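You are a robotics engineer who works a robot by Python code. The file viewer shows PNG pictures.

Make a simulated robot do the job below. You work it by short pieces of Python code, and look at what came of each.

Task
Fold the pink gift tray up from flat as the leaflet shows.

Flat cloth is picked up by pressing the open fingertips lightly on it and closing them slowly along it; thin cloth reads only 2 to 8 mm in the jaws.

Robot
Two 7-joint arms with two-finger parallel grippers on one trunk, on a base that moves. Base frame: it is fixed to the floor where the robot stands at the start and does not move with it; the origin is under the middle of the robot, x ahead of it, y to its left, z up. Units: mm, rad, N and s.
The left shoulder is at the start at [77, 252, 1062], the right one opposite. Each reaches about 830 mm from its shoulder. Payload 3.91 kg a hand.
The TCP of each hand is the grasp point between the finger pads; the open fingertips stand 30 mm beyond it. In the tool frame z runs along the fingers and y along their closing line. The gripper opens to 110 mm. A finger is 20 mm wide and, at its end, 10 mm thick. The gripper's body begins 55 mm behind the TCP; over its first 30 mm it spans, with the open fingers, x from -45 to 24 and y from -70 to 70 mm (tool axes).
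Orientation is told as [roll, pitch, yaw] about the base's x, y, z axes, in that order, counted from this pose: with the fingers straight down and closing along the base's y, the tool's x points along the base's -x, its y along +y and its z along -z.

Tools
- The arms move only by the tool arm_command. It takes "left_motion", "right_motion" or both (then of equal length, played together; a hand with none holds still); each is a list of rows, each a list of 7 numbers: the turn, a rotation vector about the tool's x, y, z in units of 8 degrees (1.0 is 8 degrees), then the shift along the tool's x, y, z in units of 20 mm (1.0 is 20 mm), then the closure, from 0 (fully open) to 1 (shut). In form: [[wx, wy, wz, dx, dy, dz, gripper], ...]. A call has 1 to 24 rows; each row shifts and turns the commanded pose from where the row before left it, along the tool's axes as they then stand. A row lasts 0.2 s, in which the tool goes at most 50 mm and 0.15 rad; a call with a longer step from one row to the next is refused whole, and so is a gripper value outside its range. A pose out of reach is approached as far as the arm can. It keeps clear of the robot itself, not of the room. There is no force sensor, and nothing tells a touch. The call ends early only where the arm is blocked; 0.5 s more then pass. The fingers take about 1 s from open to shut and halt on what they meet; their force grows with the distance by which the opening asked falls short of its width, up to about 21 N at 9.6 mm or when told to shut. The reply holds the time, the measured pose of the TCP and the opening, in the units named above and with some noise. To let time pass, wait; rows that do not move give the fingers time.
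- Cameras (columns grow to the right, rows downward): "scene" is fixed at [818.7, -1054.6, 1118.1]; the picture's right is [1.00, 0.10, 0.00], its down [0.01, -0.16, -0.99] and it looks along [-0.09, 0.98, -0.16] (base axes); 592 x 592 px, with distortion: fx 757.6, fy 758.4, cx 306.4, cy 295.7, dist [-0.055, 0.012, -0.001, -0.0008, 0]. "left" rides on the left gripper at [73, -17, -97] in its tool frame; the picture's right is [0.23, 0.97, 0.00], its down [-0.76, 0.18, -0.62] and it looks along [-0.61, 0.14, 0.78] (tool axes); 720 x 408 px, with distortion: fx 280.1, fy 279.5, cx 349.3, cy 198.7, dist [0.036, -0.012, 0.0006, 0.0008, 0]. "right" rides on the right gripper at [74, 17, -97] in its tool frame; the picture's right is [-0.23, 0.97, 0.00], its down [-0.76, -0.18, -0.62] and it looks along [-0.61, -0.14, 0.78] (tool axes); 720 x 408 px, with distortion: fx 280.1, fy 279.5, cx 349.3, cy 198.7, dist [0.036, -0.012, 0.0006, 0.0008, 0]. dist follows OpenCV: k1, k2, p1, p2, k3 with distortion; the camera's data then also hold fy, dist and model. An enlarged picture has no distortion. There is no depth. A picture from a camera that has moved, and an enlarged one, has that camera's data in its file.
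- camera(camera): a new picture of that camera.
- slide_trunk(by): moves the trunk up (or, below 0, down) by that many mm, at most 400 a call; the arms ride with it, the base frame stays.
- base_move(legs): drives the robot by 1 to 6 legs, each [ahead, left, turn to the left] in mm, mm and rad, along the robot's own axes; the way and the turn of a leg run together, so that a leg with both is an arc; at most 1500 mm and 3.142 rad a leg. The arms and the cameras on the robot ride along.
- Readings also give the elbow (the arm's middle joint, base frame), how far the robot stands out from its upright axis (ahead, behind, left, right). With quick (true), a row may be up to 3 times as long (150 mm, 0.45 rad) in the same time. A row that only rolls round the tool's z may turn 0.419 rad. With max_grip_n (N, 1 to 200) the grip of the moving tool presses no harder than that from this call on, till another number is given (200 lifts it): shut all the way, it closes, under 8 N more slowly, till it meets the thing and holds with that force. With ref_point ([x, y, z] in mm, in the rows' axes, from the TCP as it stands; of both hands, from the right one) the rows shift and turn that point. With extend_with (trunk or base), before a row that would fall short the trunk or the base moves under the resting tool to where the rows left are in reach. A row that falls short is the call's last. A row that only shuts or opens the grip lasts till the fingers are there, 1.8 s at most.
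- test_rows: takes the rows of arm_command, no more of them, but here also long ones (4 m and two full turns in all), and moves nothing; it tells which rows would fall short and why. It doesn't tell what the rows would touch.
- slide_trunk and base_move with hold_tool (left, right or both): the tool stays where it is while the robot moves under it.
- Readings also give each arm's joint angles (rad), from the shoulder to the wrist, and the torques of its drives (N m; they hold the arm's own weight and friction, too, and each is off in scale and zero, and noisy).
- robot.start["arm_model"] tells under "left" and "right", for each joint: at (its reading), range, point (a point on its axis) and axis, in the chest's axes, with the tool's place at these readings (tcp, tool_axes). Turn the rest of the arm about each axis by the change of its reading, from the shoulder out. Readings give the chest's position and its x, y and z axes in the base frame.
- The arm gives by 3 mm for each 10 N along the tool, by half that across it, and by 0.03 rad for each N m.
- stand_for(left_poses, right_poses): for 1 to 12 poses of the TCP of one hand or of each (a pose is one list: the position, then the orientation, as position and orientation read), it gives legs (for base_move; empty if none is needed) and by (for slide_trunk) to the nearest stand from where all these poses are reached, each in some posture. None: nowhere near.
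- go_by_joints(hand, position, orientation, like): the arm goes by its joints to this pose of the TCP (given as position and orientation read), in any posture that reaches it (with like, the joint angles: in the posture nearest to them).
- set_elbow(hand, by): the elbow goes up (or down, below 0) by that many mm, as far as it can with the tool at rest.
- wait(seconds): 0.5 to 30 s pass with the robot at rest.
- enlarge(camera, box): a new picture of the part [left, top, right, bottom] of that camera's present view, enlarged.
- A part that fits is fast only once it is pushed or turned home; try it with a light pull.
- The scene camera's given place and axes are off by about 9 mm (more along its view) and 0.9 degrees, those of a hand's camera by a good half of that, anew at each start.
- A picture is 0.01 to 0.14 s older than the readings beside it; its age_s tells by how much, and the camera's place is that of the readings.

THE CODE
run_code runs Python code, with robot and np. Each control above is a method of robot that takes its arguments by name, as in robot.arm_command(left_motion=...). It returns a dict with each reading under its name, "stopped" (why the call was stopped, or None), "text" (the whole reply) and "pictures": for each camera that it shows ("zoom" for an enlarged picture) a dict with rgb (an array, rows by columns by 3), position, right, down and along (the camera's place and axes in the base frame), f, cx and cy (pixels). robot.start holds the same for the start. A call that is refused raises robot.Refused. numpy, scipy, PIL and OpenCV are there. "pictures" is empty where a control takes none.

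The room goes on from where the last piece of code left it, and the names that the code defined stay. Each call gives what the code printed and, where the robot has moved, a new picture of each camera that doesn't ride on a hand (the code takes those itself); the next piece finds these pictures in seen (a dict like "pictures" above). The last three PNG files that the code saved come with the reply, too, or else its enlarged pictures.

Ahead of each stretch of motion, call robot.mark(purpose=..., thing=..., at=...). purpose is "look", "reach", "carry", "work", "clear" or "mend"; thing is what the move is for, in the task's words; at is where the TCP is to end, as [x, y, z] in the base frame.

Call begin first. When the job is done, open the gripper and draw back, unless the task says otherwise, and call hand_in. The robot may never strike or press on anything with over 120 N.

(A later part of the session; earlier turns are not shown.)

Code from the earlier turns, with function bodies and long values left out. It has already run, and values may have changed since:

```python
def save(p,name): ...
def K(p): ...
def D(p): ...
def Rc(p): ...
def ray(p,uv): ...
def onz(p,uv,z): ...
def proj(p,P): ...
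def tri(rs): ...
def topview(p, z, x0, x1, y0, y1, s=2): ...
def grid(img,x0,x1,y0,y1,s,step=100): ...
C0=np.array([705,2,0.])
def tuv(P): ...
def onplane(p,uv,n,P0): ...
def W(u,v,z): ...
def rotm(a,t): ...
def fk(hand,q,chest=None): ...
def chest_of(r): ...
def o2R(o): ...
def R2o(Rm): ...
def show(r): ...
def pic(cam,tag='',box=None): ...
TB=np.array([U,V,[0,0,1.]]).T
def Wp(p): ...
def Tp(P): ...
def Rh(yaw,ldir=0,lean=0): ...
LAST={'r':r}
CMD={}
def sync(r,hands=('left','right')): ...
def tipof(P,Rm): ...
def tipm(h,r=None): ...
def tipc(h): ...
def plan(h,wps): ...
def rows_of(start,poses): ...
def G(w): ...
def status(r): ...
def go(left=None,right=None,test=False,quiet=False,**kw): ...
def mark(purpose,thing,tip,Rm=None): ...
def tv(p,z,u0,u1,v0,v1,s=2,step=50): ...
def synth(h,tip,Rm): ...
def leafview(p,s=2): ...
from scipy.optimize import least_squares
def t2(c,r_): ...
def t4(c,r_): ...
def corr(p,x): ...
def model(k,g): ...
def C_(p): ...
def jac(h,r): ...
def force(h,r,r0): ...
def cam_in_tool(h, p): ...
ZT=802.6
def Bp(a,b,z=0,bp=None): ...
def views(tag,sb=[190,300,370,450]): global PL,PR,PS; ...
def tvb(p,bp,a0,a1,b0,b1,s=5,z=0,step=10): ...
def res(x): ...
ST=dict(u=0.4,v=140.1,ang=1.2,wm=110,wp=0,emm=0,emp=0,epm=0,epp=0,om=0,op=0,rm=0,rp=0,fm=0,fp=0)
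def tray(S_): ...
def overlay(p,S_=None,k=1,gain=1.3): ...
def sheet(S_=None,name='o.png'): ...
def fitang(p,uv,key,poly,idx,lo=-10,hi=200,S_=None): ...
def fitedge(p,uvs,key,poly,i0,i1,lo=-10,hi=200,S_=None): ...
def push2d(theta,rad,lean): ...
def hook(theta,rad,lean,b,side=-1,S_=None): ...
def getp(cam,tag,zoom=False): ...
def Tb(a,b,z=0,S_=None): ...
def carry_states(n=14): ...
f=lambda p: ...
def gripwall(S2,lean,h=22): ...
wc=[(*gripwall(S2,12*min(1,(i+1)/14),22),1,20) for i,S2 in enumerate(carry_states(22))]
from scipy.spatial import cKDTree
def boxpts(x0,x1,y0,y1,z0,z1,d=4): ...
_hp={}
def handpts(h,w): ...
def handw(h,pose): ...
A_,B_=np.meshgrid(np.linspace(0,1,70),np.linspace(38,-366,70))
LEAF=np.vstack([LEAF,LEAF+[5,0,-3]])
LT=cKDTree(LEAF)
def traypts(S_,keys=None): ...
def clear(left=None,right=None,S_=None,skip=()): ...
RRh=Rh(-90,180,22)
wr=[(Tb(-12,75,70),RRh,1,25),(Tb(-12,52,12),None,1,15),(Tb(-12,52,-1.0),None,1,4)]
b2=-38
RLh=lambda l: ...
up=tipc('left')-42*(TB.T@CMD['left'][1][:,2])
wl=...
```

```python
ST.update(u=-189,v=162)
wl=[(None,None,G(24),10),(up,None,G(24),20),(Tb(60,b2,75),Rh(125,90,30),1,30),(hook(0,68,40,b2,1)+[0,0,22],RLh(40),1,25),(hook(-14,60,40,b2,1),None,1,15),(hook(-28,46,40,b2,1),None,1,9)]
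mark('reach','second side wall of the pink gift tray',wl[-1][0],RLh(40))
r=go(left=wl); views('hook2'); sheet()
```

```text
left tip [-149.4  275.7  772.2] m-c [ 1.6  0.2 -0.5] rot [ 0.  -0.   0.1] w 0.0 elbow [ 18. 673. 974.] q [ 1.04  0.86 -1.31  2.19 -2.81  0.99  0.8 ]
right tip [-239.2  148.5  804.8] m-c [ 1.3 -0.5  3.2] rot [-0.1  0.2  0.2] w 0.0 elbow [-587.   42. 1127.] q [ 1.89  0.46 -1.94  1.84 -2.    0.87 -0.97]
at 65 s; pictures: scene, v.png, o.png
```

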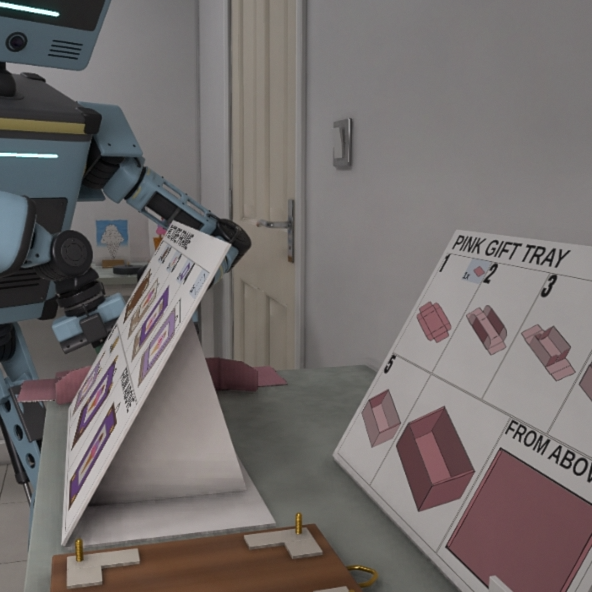

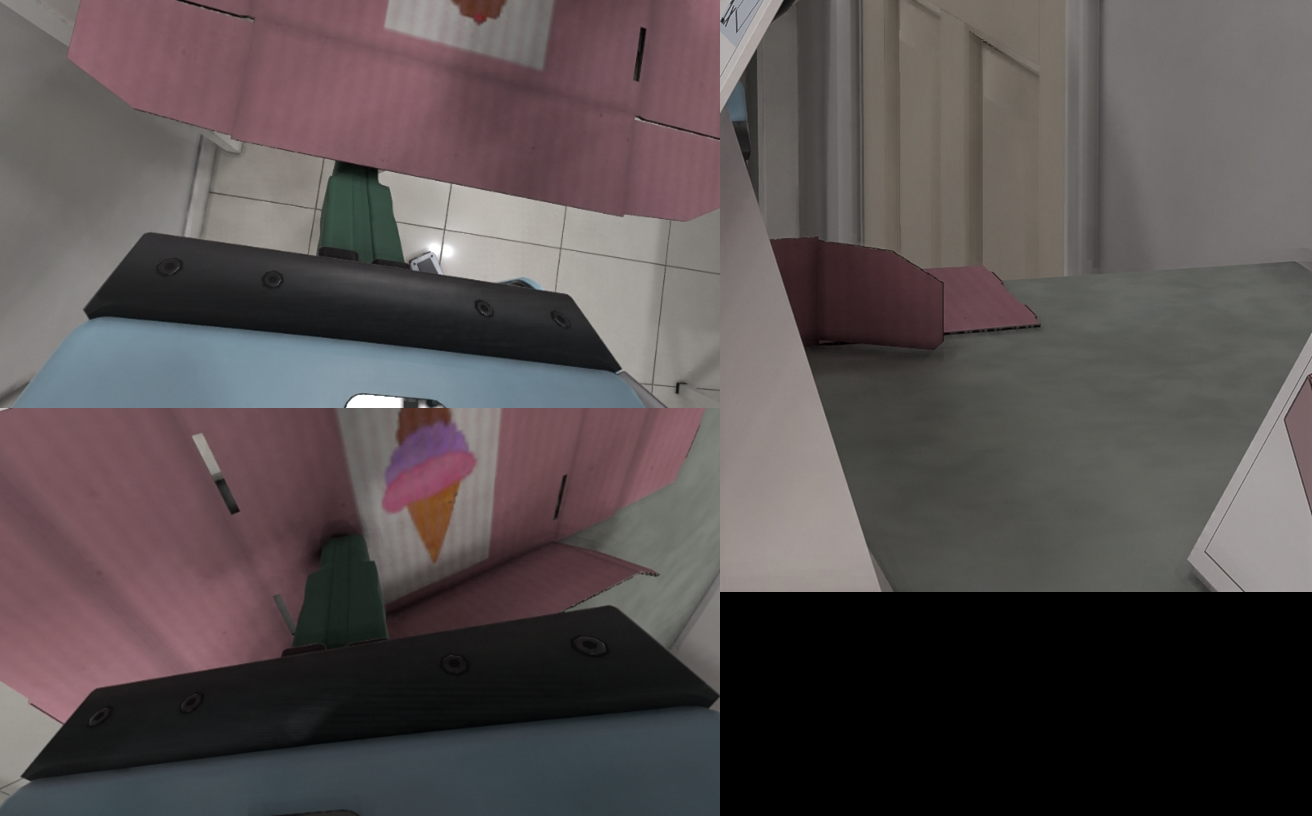

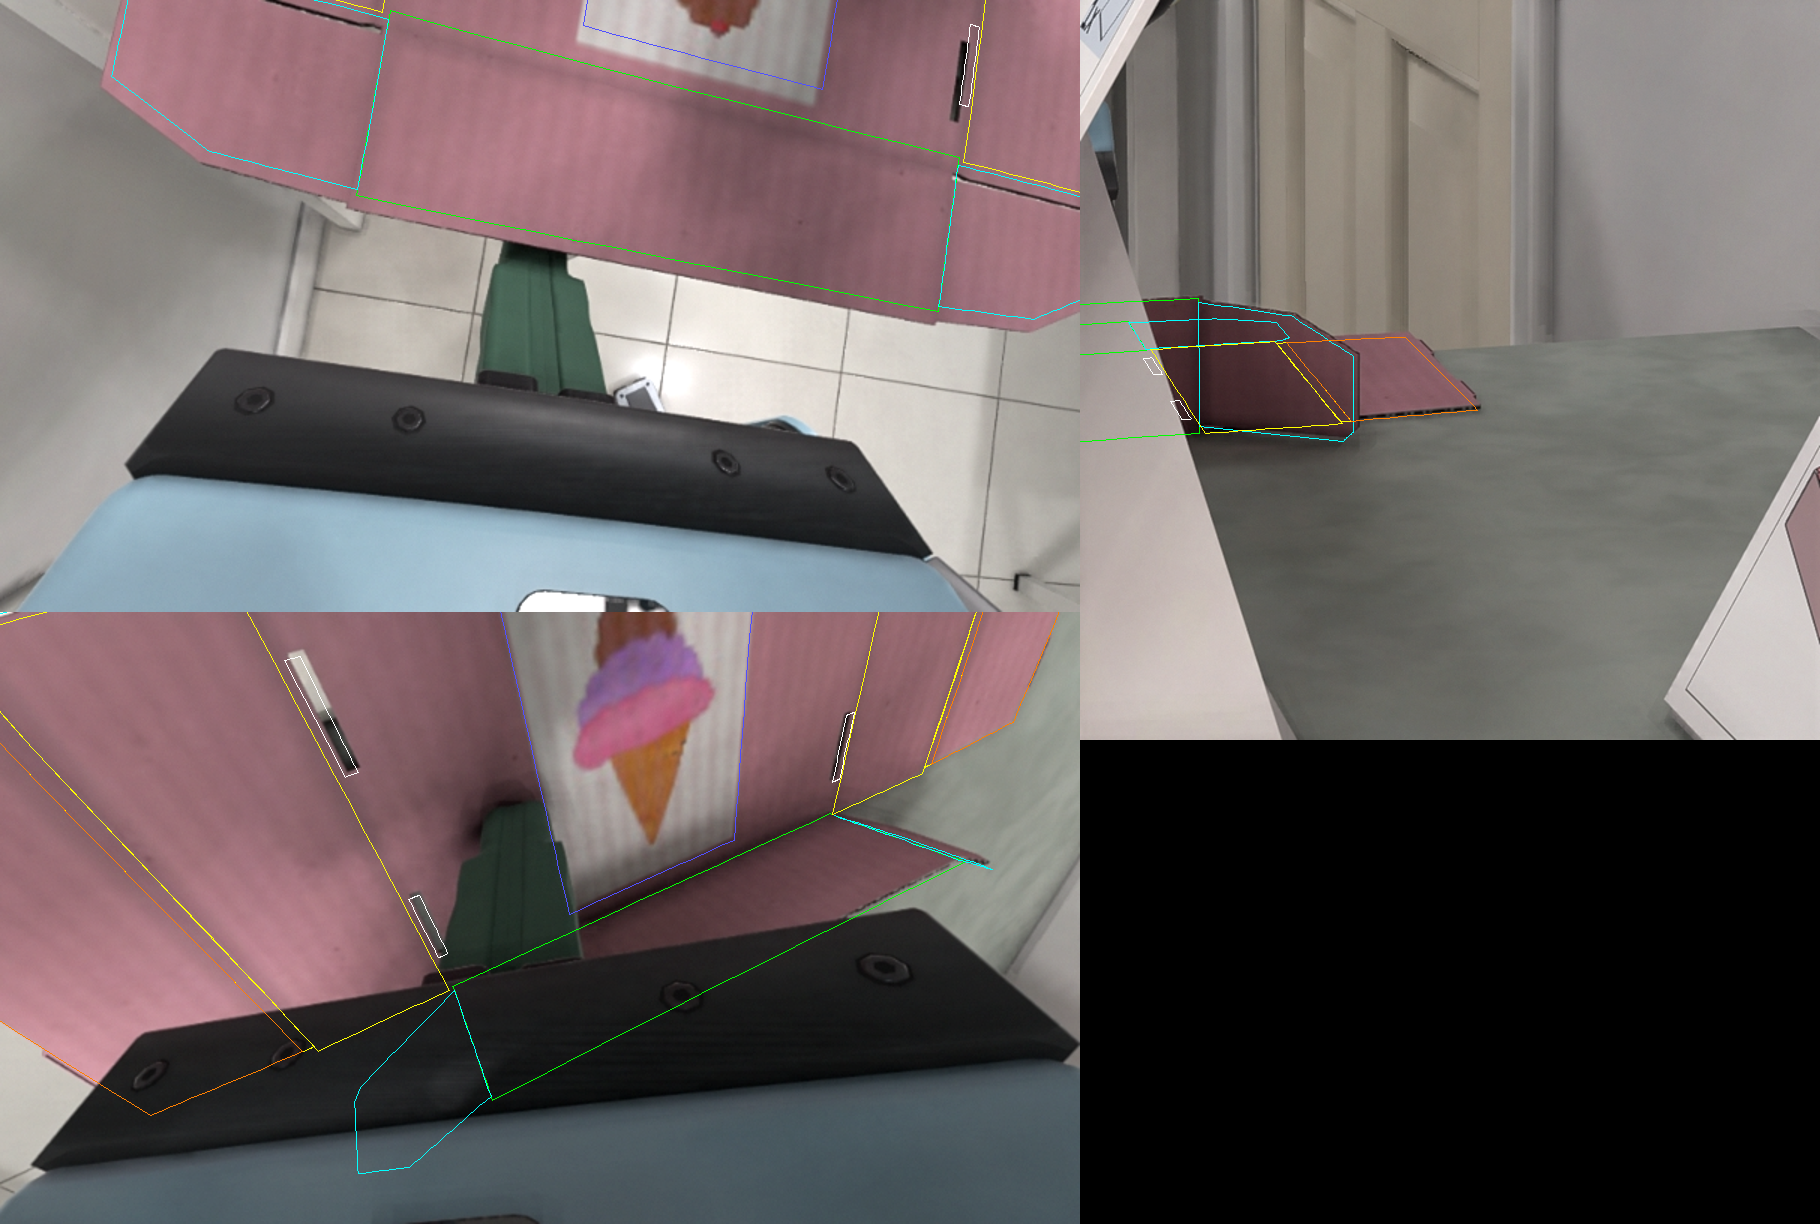

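```python
def fitstate(obs,keys,S_=None,prior={}):
    """obs: (pic,uv,spec); spec=(a,b) flat point on the top face or (poly,idx)"""
    S_=dict(S_ or ST); S_.setdefault('dz',0)
    def pt(S2,sp):
        if isinstance(sp[0],str): return tray(S2)[sp[0]][sp[1]]
        return Tb(sp[0],sp[1],S2['dz'],S2)
    def res(x):
        S2=dict(S_,**dict(zip(keys,x)))
        out=[proj(C_(p),Wp(pt(S2,sp)))[0]-uv for p,uv,sp in obs]
        return np.r_[np.concatenate(out),[(S2[k]-m)/s for k,(m,s) in prior.items()]]
    sol=least_squares(res,[S_[k] for k in keys]); print({k:round(float(v),1) for k,v in zip(keys,sol.x)},'res',sol.fun.round(1))
    return dict(S_,**dict(zip(keys,sol.x)))
SL=fitstate([(PL,(385,28),(55.7,-39.5)),(PL,(545,70),(55.7,39.5)),(PL,(254,18),(66.8,-93)),(PL,(636,118),(66.8,93)),(PL,(643,27),(21.1,90.9)),(PL,(637,81),(48.7,90.9)),(PL,(231,138),(117.7,-93)),(PL,(623,216),(117.7,93))],['u','v','ang','dz'])
```

```text
{'u': -188.4, 'v': 166.7, 'ang': 89.6, 'dz': -0.8} res [-1.  -0.9 -1.7 -0.2  0.8 -0.  -0.1 -1.3  2.1  0.4  0.5 -0.5  0.7  1.
 -1.4  1.5]
at 65 s; pictures: none, as the robot has not moved
```

```python
SL['v']-=1; SL['dz']=0
wl=[(hook(t_,r_,l,b2,1,SL),RLh(l),1,s) for t_,r_,l,s in ((-10,40,40,7),(10,40,40,7),(30,40,42,7),(50,41,45,7),(70,42,45,8),(90,43,45,8),(110,45,45,8),(130,48,45,7),(142,49,45,6),(153,49,45,4))]
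clear(left=wl,S_=dict(ST,wp=150),skip=('wp',)); go(left=wl,test=True)
mark('work','second side wall of the pink gift tray',wl[-1][0],RLh(45))
rA=LAST['r']
r=go(left=wl); print(force('left',r,rA)); views('wall2',[10,300,300,450]); sheet(dict(SL,wp=147,epm=-20,epp=-20))
```

```text
23 rows; clearances <30: {'lf:table': (17.1, 22), 'lf:floor': (14.5, 22), 'rf:table': (0.0, 0), 'rf:floor': (0.5, 0), 'rf:epp': (28.8, 0), 'rf:op': (26.0, 0)}
23 rows: every row is in reach
left tip [-148.3  198.6  824.9] m-c [1.9 0.8 1.8] rot [-0.1  0.1 -0.2] w 0.0 elbow [ 13. 617. 978.] q [ 1.18  0.72 -1.26  2.09 -2.72  1.01  0.77]
right tip [-237.8  146.8  804.5] m-c [ 2.7 -2.2  2.9] rot [-0.3 -0.2  0.3] w 0.0 elbow [-587.   42. 1127.] q [ 1.89  0.46 -1.94  1.83 -2.01  0.87 -0.96]
[ 0.4 -7.9 -3.9]
at 70 s; pictures: scene, v.png, o.png
```

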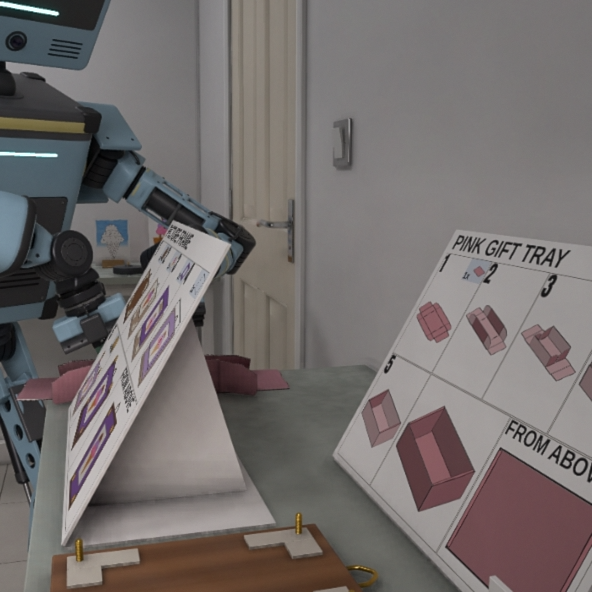

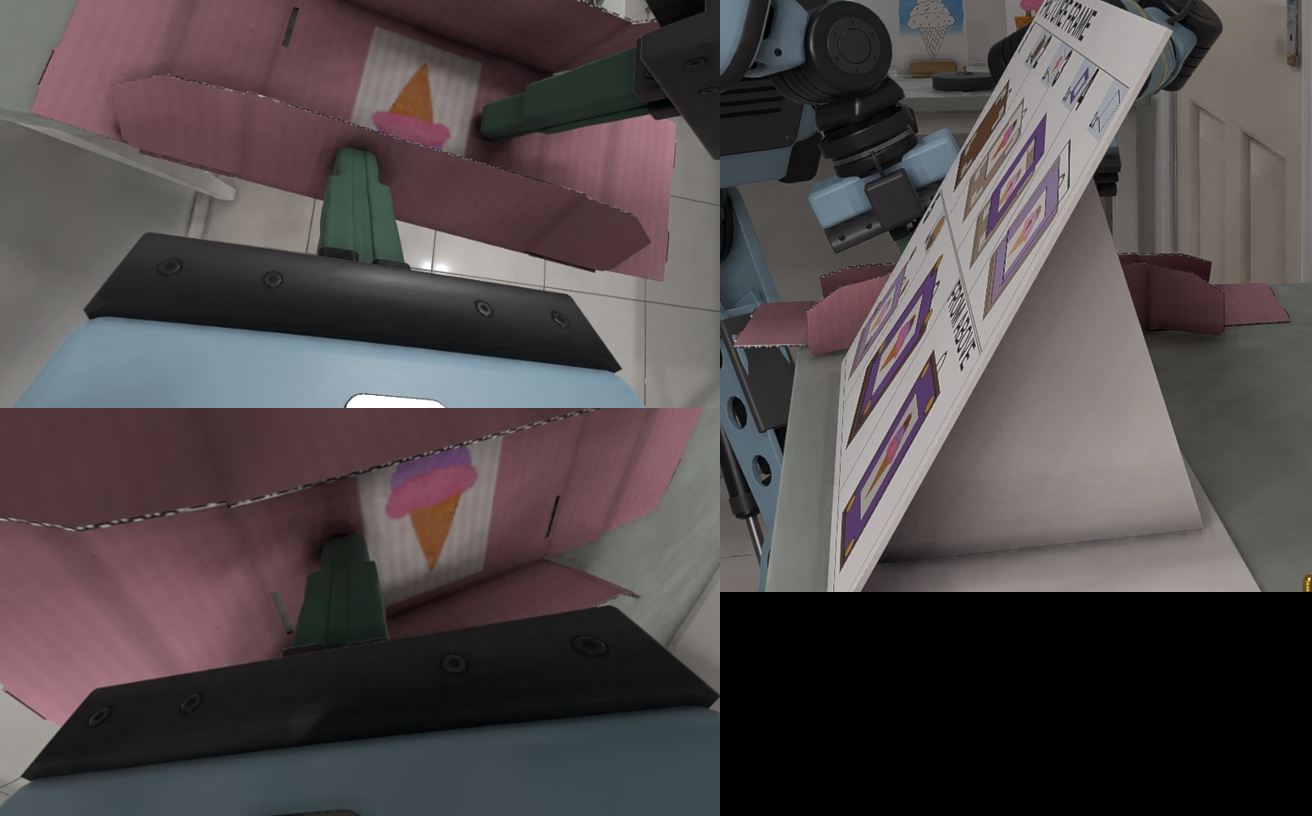

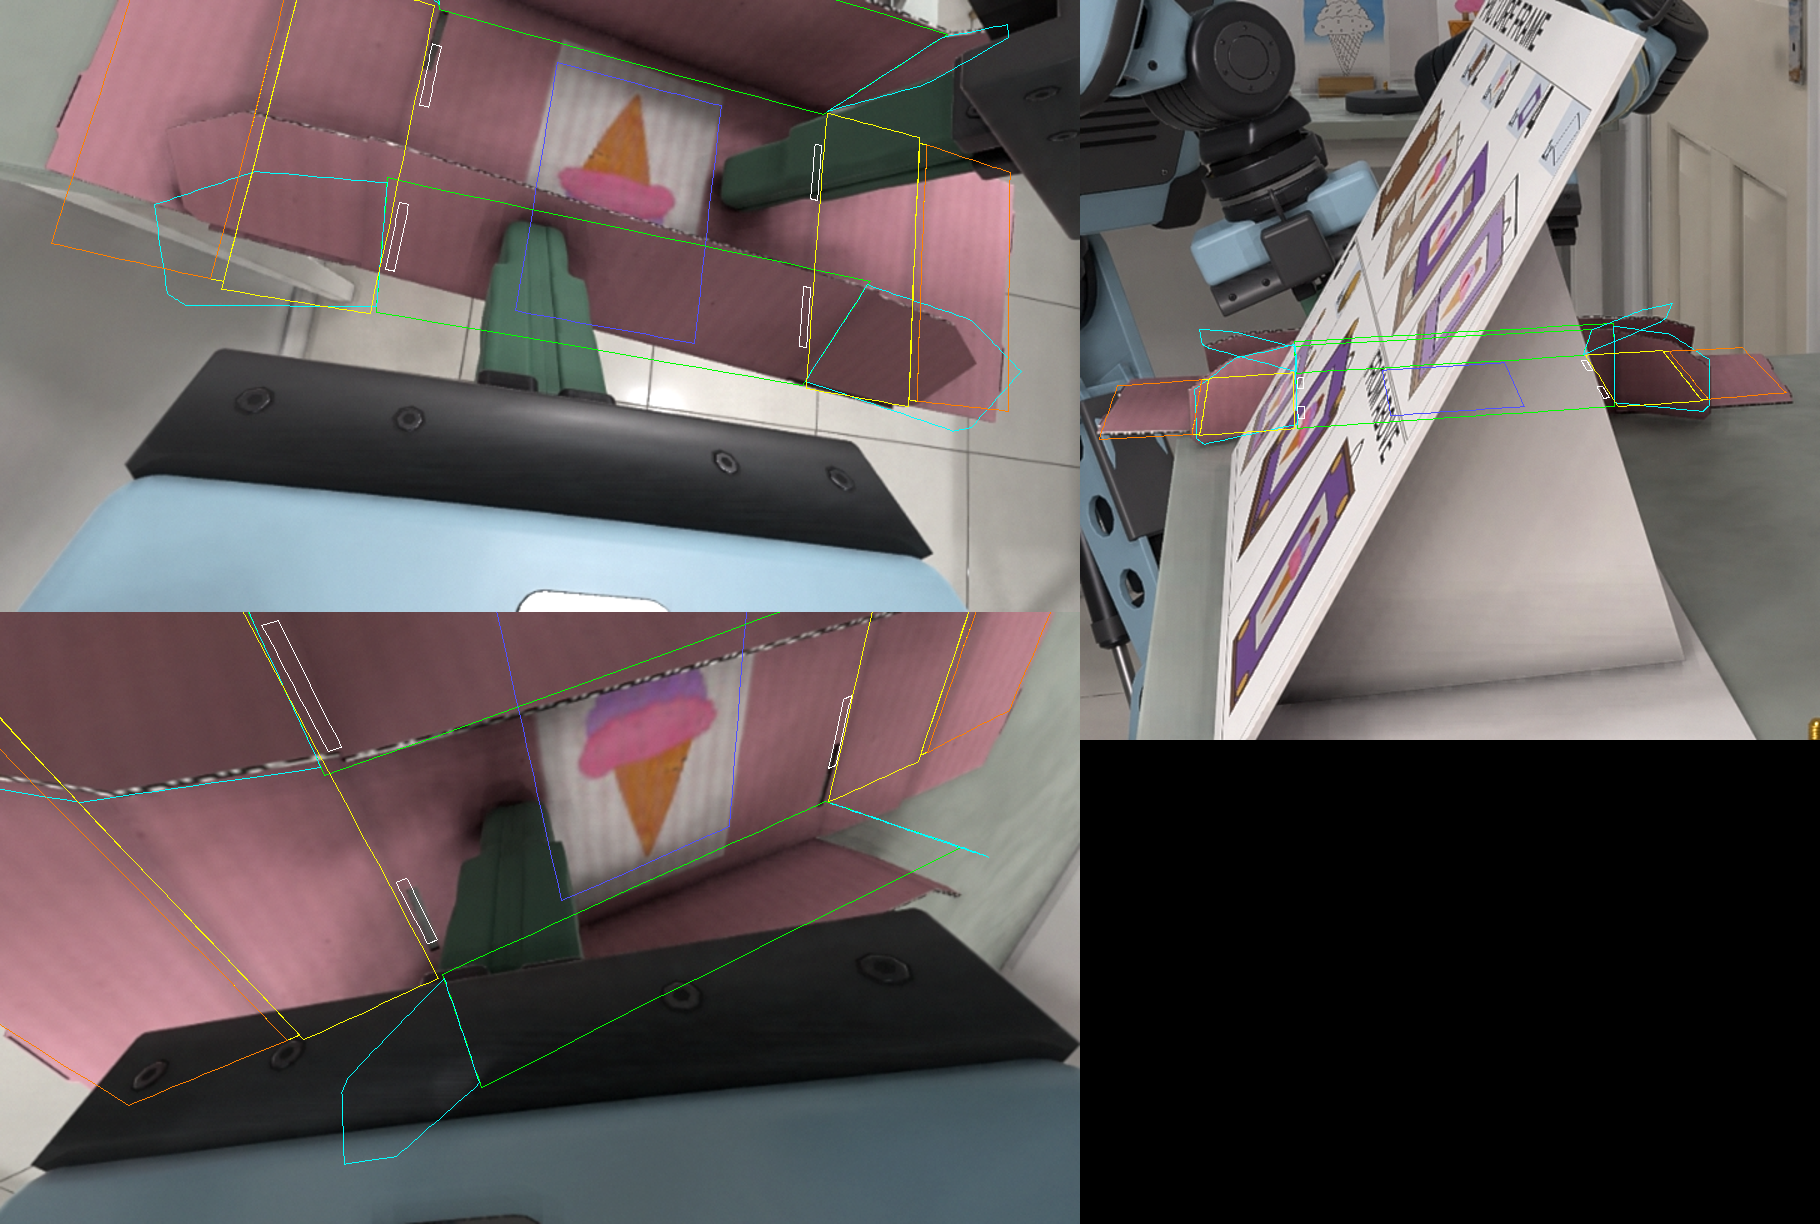

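```python
SL=fitstate([(PL,(374,27),(-55.7,-39.5)),(PL,(481,65),(-55.7,39.5)),(PL,(295,8),(-48.7,-90.9)),(PL,(286,46),(-21.1,-90.9)),(PL,(33,111),(60.8,-202)),(PL,(664,280),(60.8,202)),(PL,(676,124),(-60.8,202)),(PL,(263,97),('wp',3)),(PL,(573,189),('wp',2))],['u','v','ang','dz','wp'],dict(SL,wp=130))
SR=fitstate([(PR,(484,570-408),(-55.7,-39.5)),(PR,(274,592-408),(-21.1,90.9)),(PR,(290,632-408),(-48.7,90.9)),(PR,(557,496-408),(-21.1,-90.9)),(PR,(548,536-408),(-48.7,-90.9)),(PR,(230,505-408),('wp',2))],['u','v','ang','dz','wp'],SL)
sheet(SL)
```

```text
{'u': -186.3, 'v': 157.6, 'ang': 85.2, 'dz': -0.9, 'wp': 145.7} res [ 2.6  0.9  2.   0.1  3.   2.1  0.6  2.8  1.1  4.8 -0.7  2.6 -0.9  0.4
 -6.6 -8.   0.5 -4. ]
{'u': -185.1, 'v': 154.3, 'ang': 85.2, 'dz': -0.5, 'wp': 133.3} res [-1.4 -0.2  0.5 -0.5  0.3  0.5  1.6 -0.8 -1.   1.  -0.2  0.1]
at 70 s; pictures: o.png
```

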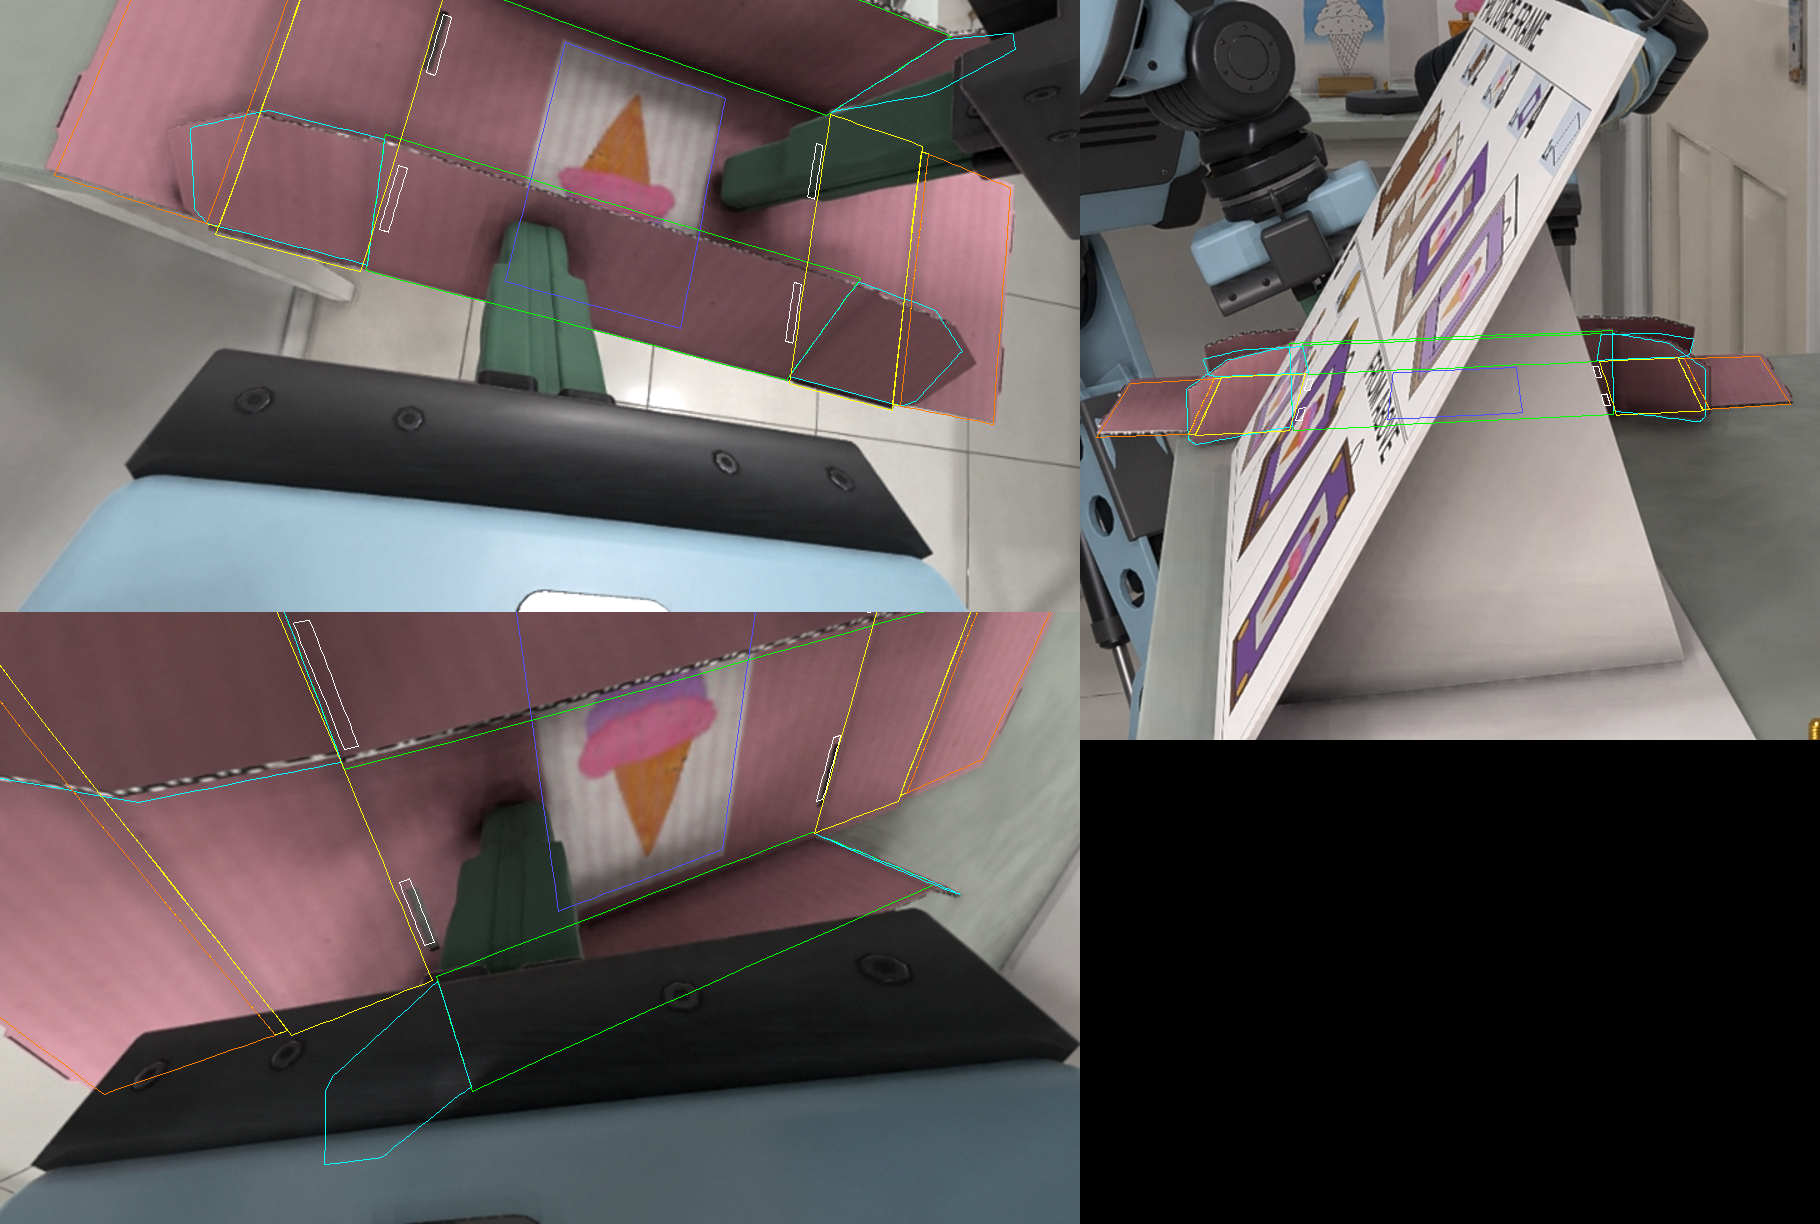

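```python
SL.update(u=-186,v=157,ang=85.2,dz=0)
def toB(p,S_):
    t=np.radians(S_['ang']); d=np.array(p)-[S_['u'],S_['v'],ZT]; return np.array([d[0]*np.cos(t)+d[1]*np.sin(t),-d[0]*np.sin(t)+d[1]*np.cos(t),d[2]])
b2=toB(tipc('left'),SL)[1]; print(toB(tipc('left'),SL),toB(hook(159,42,45,b2,1,SL),SL))
wl=[(hook(148,42,45,b2,1,SL),None,1,3),(hook(159,42,45,b2,1,SL),None,1,2)]
r=go(left=wl); print(force('left',r,rA)); views('wall2b',[10,300,300,450])
```

```text
[ 43.66081023 -32.26721001  20.57219636] [ 36.83428538 -32.26721001  15.50839387]
left tip [-148.4  193.8  820.9] m-c [2.4 2.8 2.8] rot [ 0.1  0.1 -0.2] w 0.0 elbow [ 13. 610. 978.] q [ 1.18  0.7  -1.26  2.06 -2.72  1.    0.76]
right tip [-238.3  146.7  804.5] m-c [ 2.2 -2.3  2.9] rot [-0.2 -0.3  0.3] w 0.0 elbow [-587.   42. 1127.] q [ 1.89  0.46 -1.94  1.83 -2.01  0.87 -0.96]
[ -1.3 -15.8  -9.4]
at 72 s; pictures: scene, v.png
```

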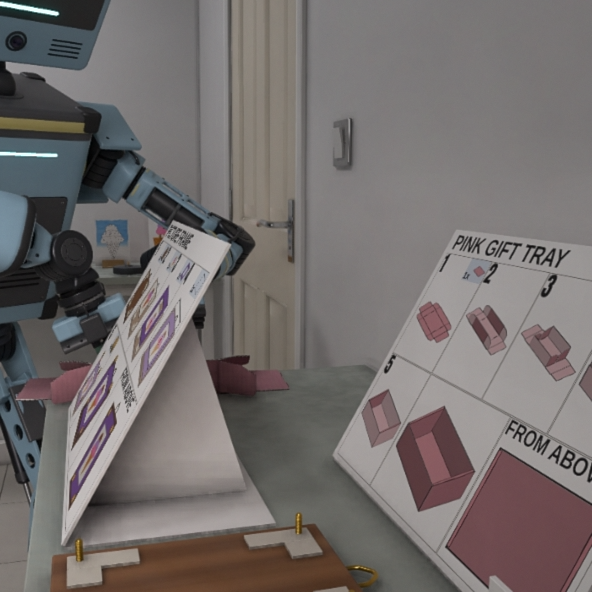

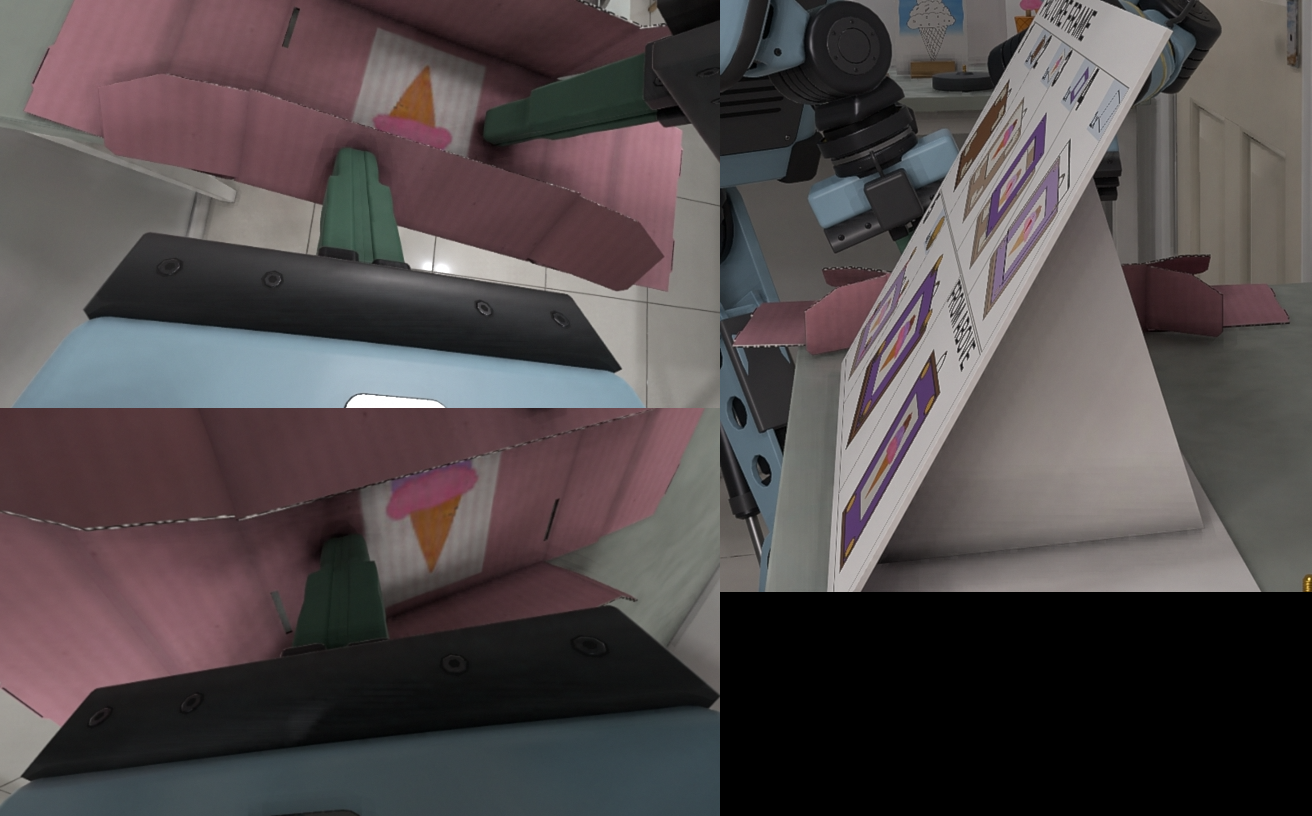

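```python
SR=fitstate([(PR,(483,572-408),(-55.7,-39.5)),(PR,(274,592-408),(-21.1,90.9)),(PR,(290,632-408),(-48.7,90.9)),(PR,(555,499-408),(-21.1,-90.9)),(PR,(546,539-408),(-48.7,-90.9)),(PR,(239,518-408),('wp',2)),(PR,(82,528-408),('epp',4))],['u','v','ang','dz','wp','epp'],SL)
print(fitang(PS,(1209-720,256),'epm','epm',3,-60,10,SR))
sheet(SR)
```

```text
{'u': -185.6, 'v': 153.7, 'ang': 84.6, 'dz': -1.3, 'wp': 141.2, 'epp': -13.1} res [-1.7 -0.3  0.9 -0.4  0.2  0.5  1.9 -0.5 -0.8  0.7 -0.7  0.2  0.2 -0.2]
(np.float64(1.0250136127174705), np.float64(-12.0))
at 72 s; pictures: o.png
```

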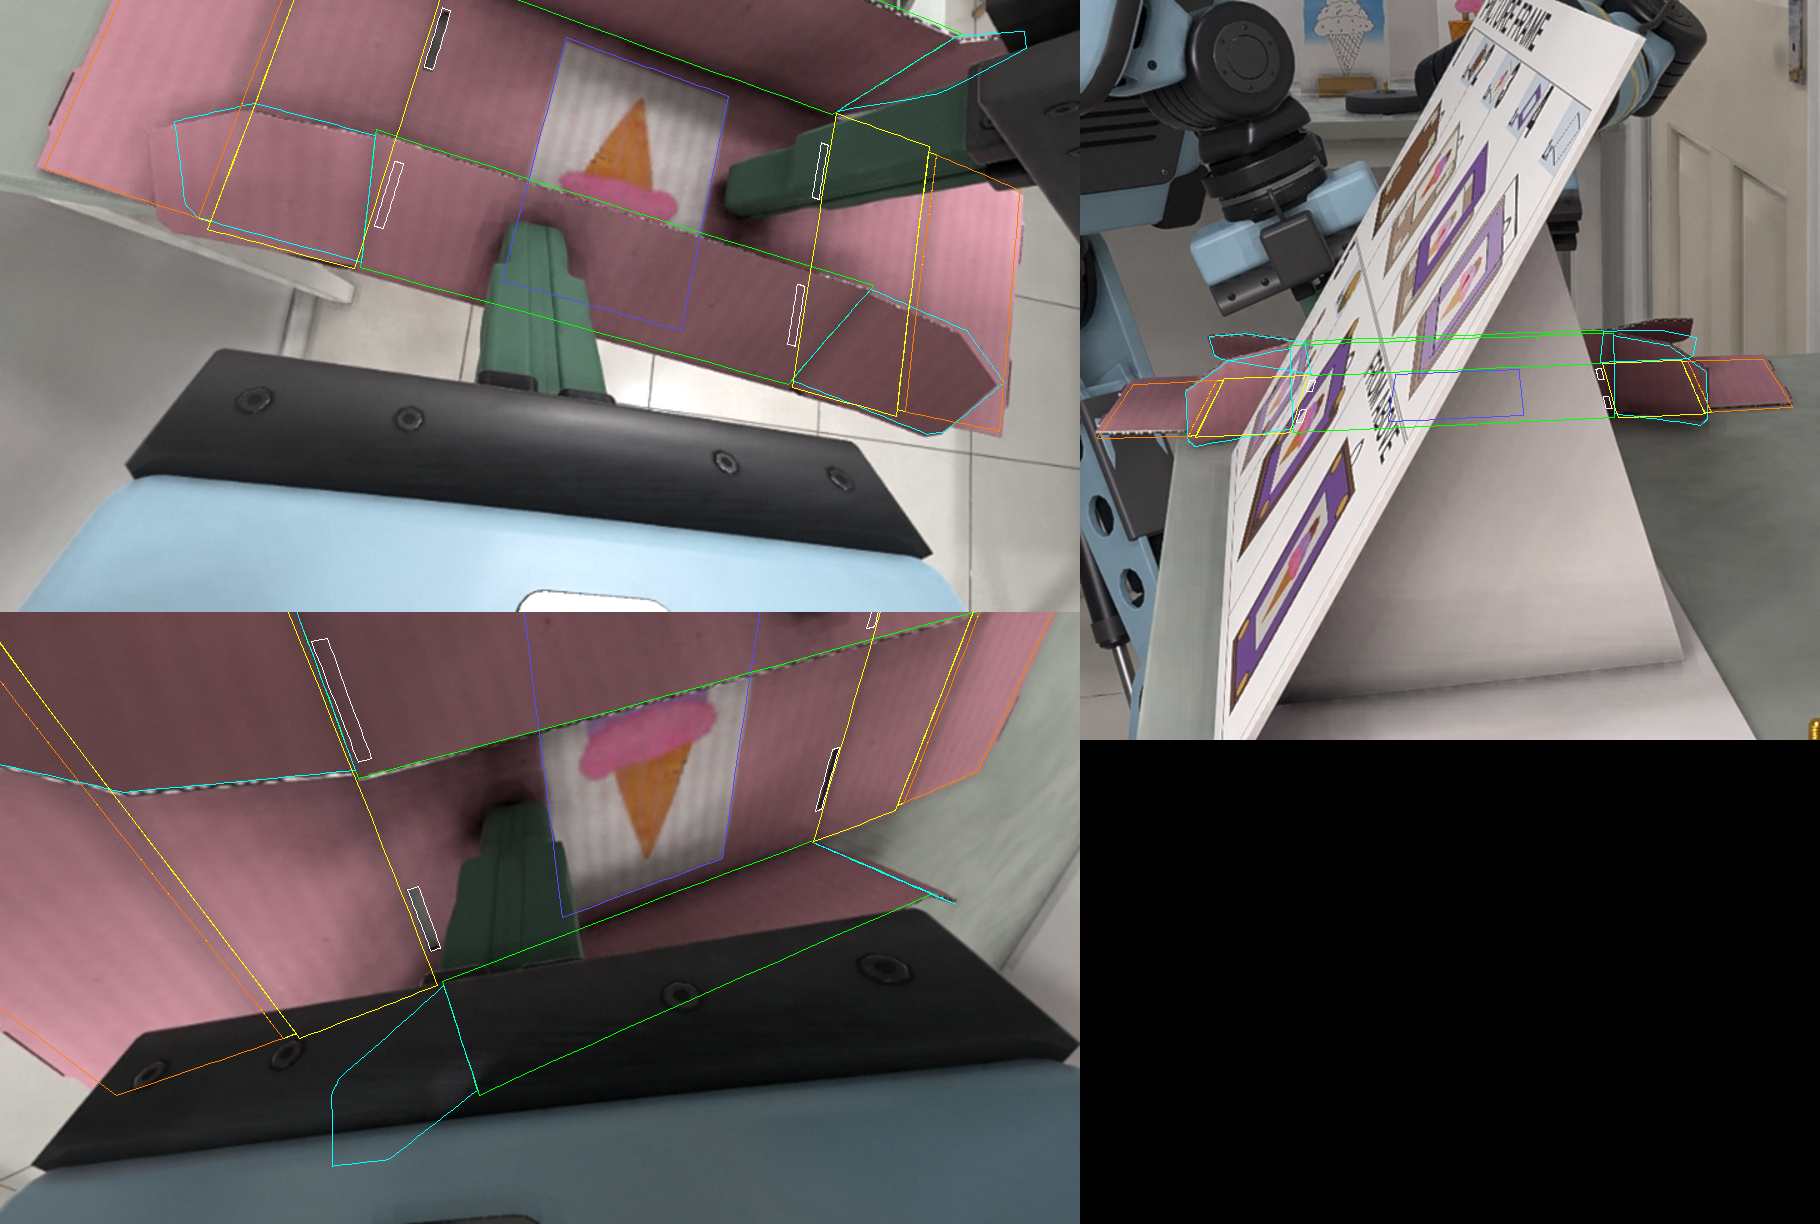

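```python
r=go(left=[(tipc('left')+[0,0.3,-4],None,1,1.5)]); print(force('left',r,rA)); views('wall2c',[10,300,300,450])
```

```text
left tip [-147.4  191.7  819.4] m-c [3.4 0.4 5.3] rot [-0.1  0.5 -0.1] w 0.0 elbow [ 11. 612. 976.] q [ 1.18  0.7  -1.26  2.06 -2.73  1.    0.76]
right tip [-238.4  146.6  804.5] m-c [ 2.1 -2.4  2.9] rot [-0.2 -0.3  0.3] w 0.0 elbow [-587.   42. 1127.] q [ 1.89  0.46 -1.94  1.83 -2.01  0.87 -0.96]
[ -1.3 -13.7 -14.3]
at 75 s; pictures: scene, v.png
```

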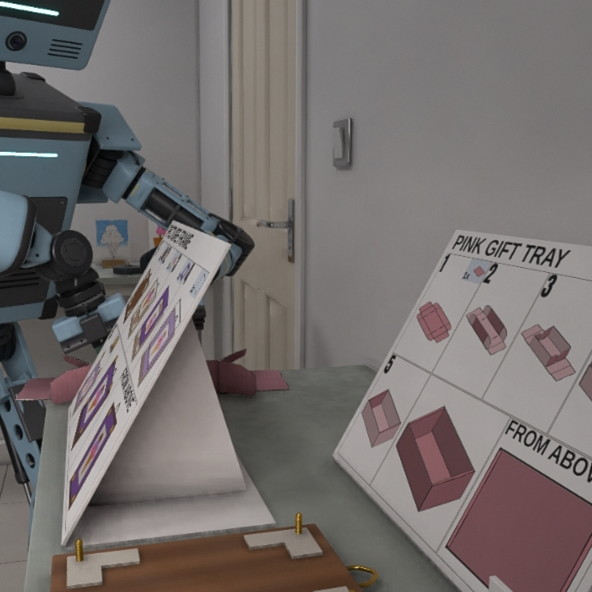

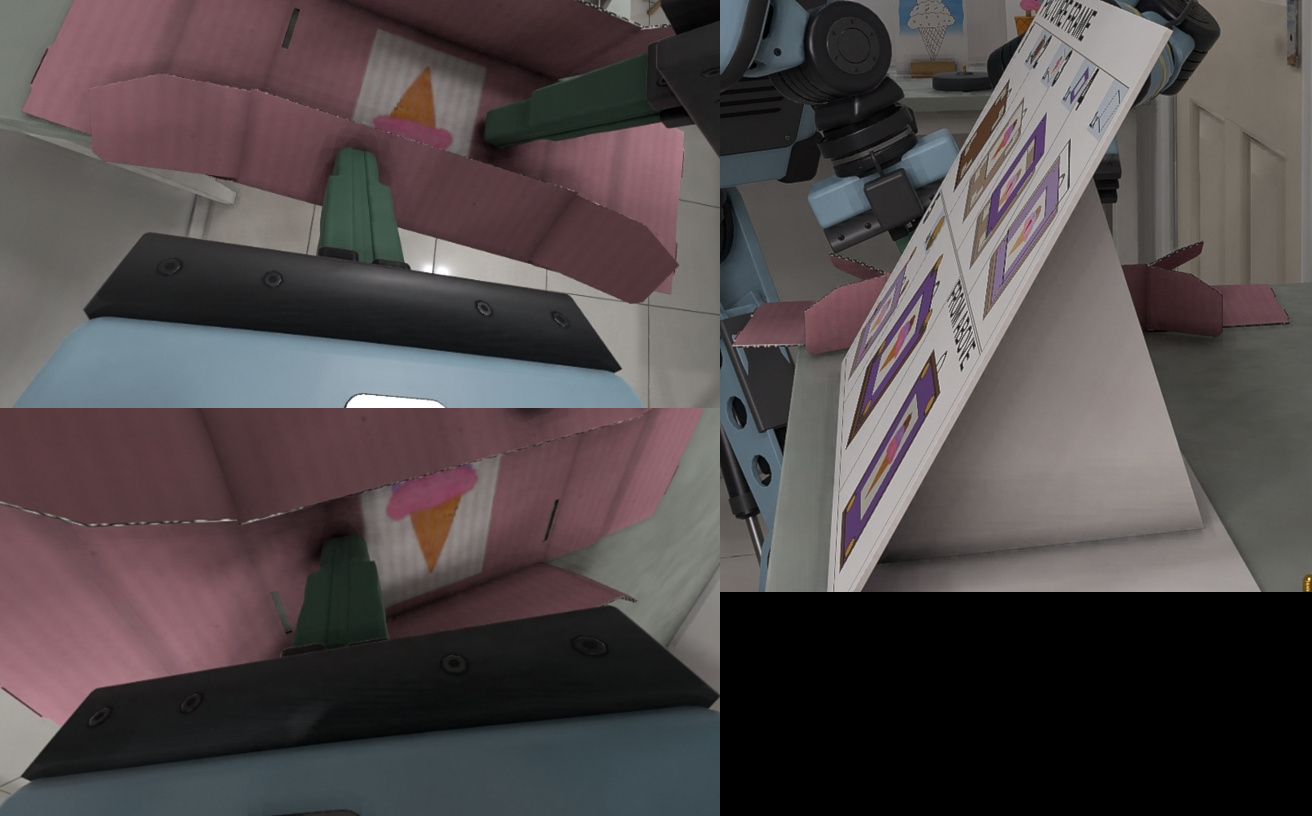

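```python
SR=fitstate([(PR,(483,572-408),(-55.7,-39.5)),(PR,(274,592-408),(-21.1,90.9)),(PR,(290,632-408),(-48.7,90.9)),(PR,(555,499-408),(-21.1,-90.9)),(PR,(546,539-408),(-48.7,-90.9)),(PR,(242,522-408),('wp',2)),(PR,(86,524-408),('epp',4))],['u','v','ang','dz','wp','epp'],SR)
robot.wait(seconds=3)
SL.update(u=-186,v=156,ang=84.6)
wl=[(hook(t_,r_,45,b2,1,SL),None,1,8) for t_,r_ in ((135,43),(115,42),(95,43),(75,44),(60,47))]
mark('clear','second side wall of the pink gift tray',wl[-1][0],RLh(45))
r=go(left=wl); views('wall2d',[10,300,300,450])
```

```text
{'u': -185.4, 'v': 153.7, 'ang': 84.6, 'dz': -1.3, 'wp': 145.7, 'epp': -23.8} res [-1.7 -0.3  1.2 -0.7  0.3  0.2  1.9 -0.3 -0.9  0.9 -0.8  0.3  0.  -0. ]
left tip [-143.6  249.7  834.7] m-c [1.1 0.1 0. ] rot [ 0.1  0.1 -0.2] w 0.0 elbow [ 28. 664. 991.] q [ 1.13  0.86 -1.25  2.26 -2.74  1.02  0.81]
right tip [-238.4  146.8  804.5] m-c [ 2.1 -2.2  2.9] rot [-0.2 -0.   0.3] w 0.0 elbow [-587.   42. 1127.] q [ 1.89  0.46 -1.94  1.84 -2.    0.87 -0.96]
at 80 s; pictures: scene, v.png
```

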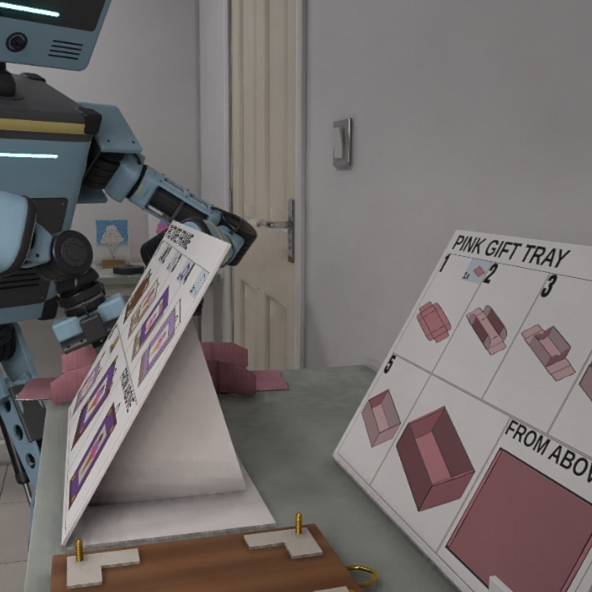

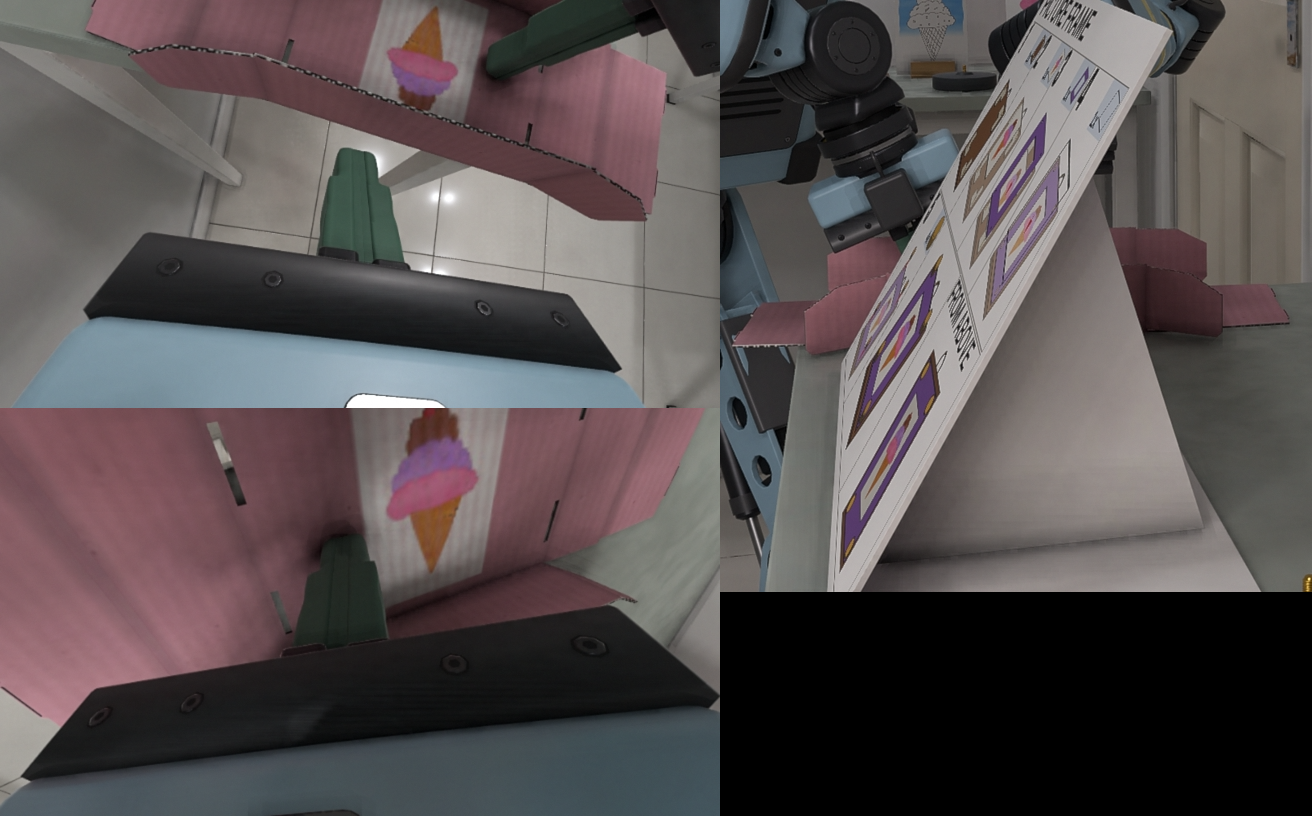

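```python
SL=fitstate([(PL,(464,124),(55.7,39.5)),(PL,(291,39),(21.1,-90.9)),(PL,(530,124),(21.1,90.9)),(PL,(87,33),(60.8,-202)),(PL,(667,72),(-60.8,202)),(PL,(260,55),('wp',3)),(PL,(594,170),('wp',2)),(PL,(131,53),('epm',3)),(PL,(646,219),('epp',3))],['u','v','ang','dz','wp','epm','epp'],dict(SL,wp=85),prior={'dz':(-0.5,1)})
SL=fitstate([(PR,(624,594-408),('wm',3)),(PR,(635,601-408),('emm',4))],['wm','emm'],dict(SL,u=SR['u'],v=SR['v'],ang=SR['ang']))|{k:SL[k] for k in ('u','v','ang')}
sheet(SL)
```

```text
{'u': -186.6, 'v': 151.9, 'ang': 84.7, 'dz': -1.5, 'wp': 83.8, 'epm': -10.4, 'epp': -13.4} res [-4.2 17.5  2.4 -2.5  1.7 -5.8  2.1 -3.6 -1.1 -4.5 -3.9  1.4  1.9 -2.5
  1.6  0.1 -0.4 -0.2 -1. ]
{'wm': 90.3, 'emm': -34.5} res [-1.6  0.2  2.3  2.1]
at 80 s; pictures: o.png
```

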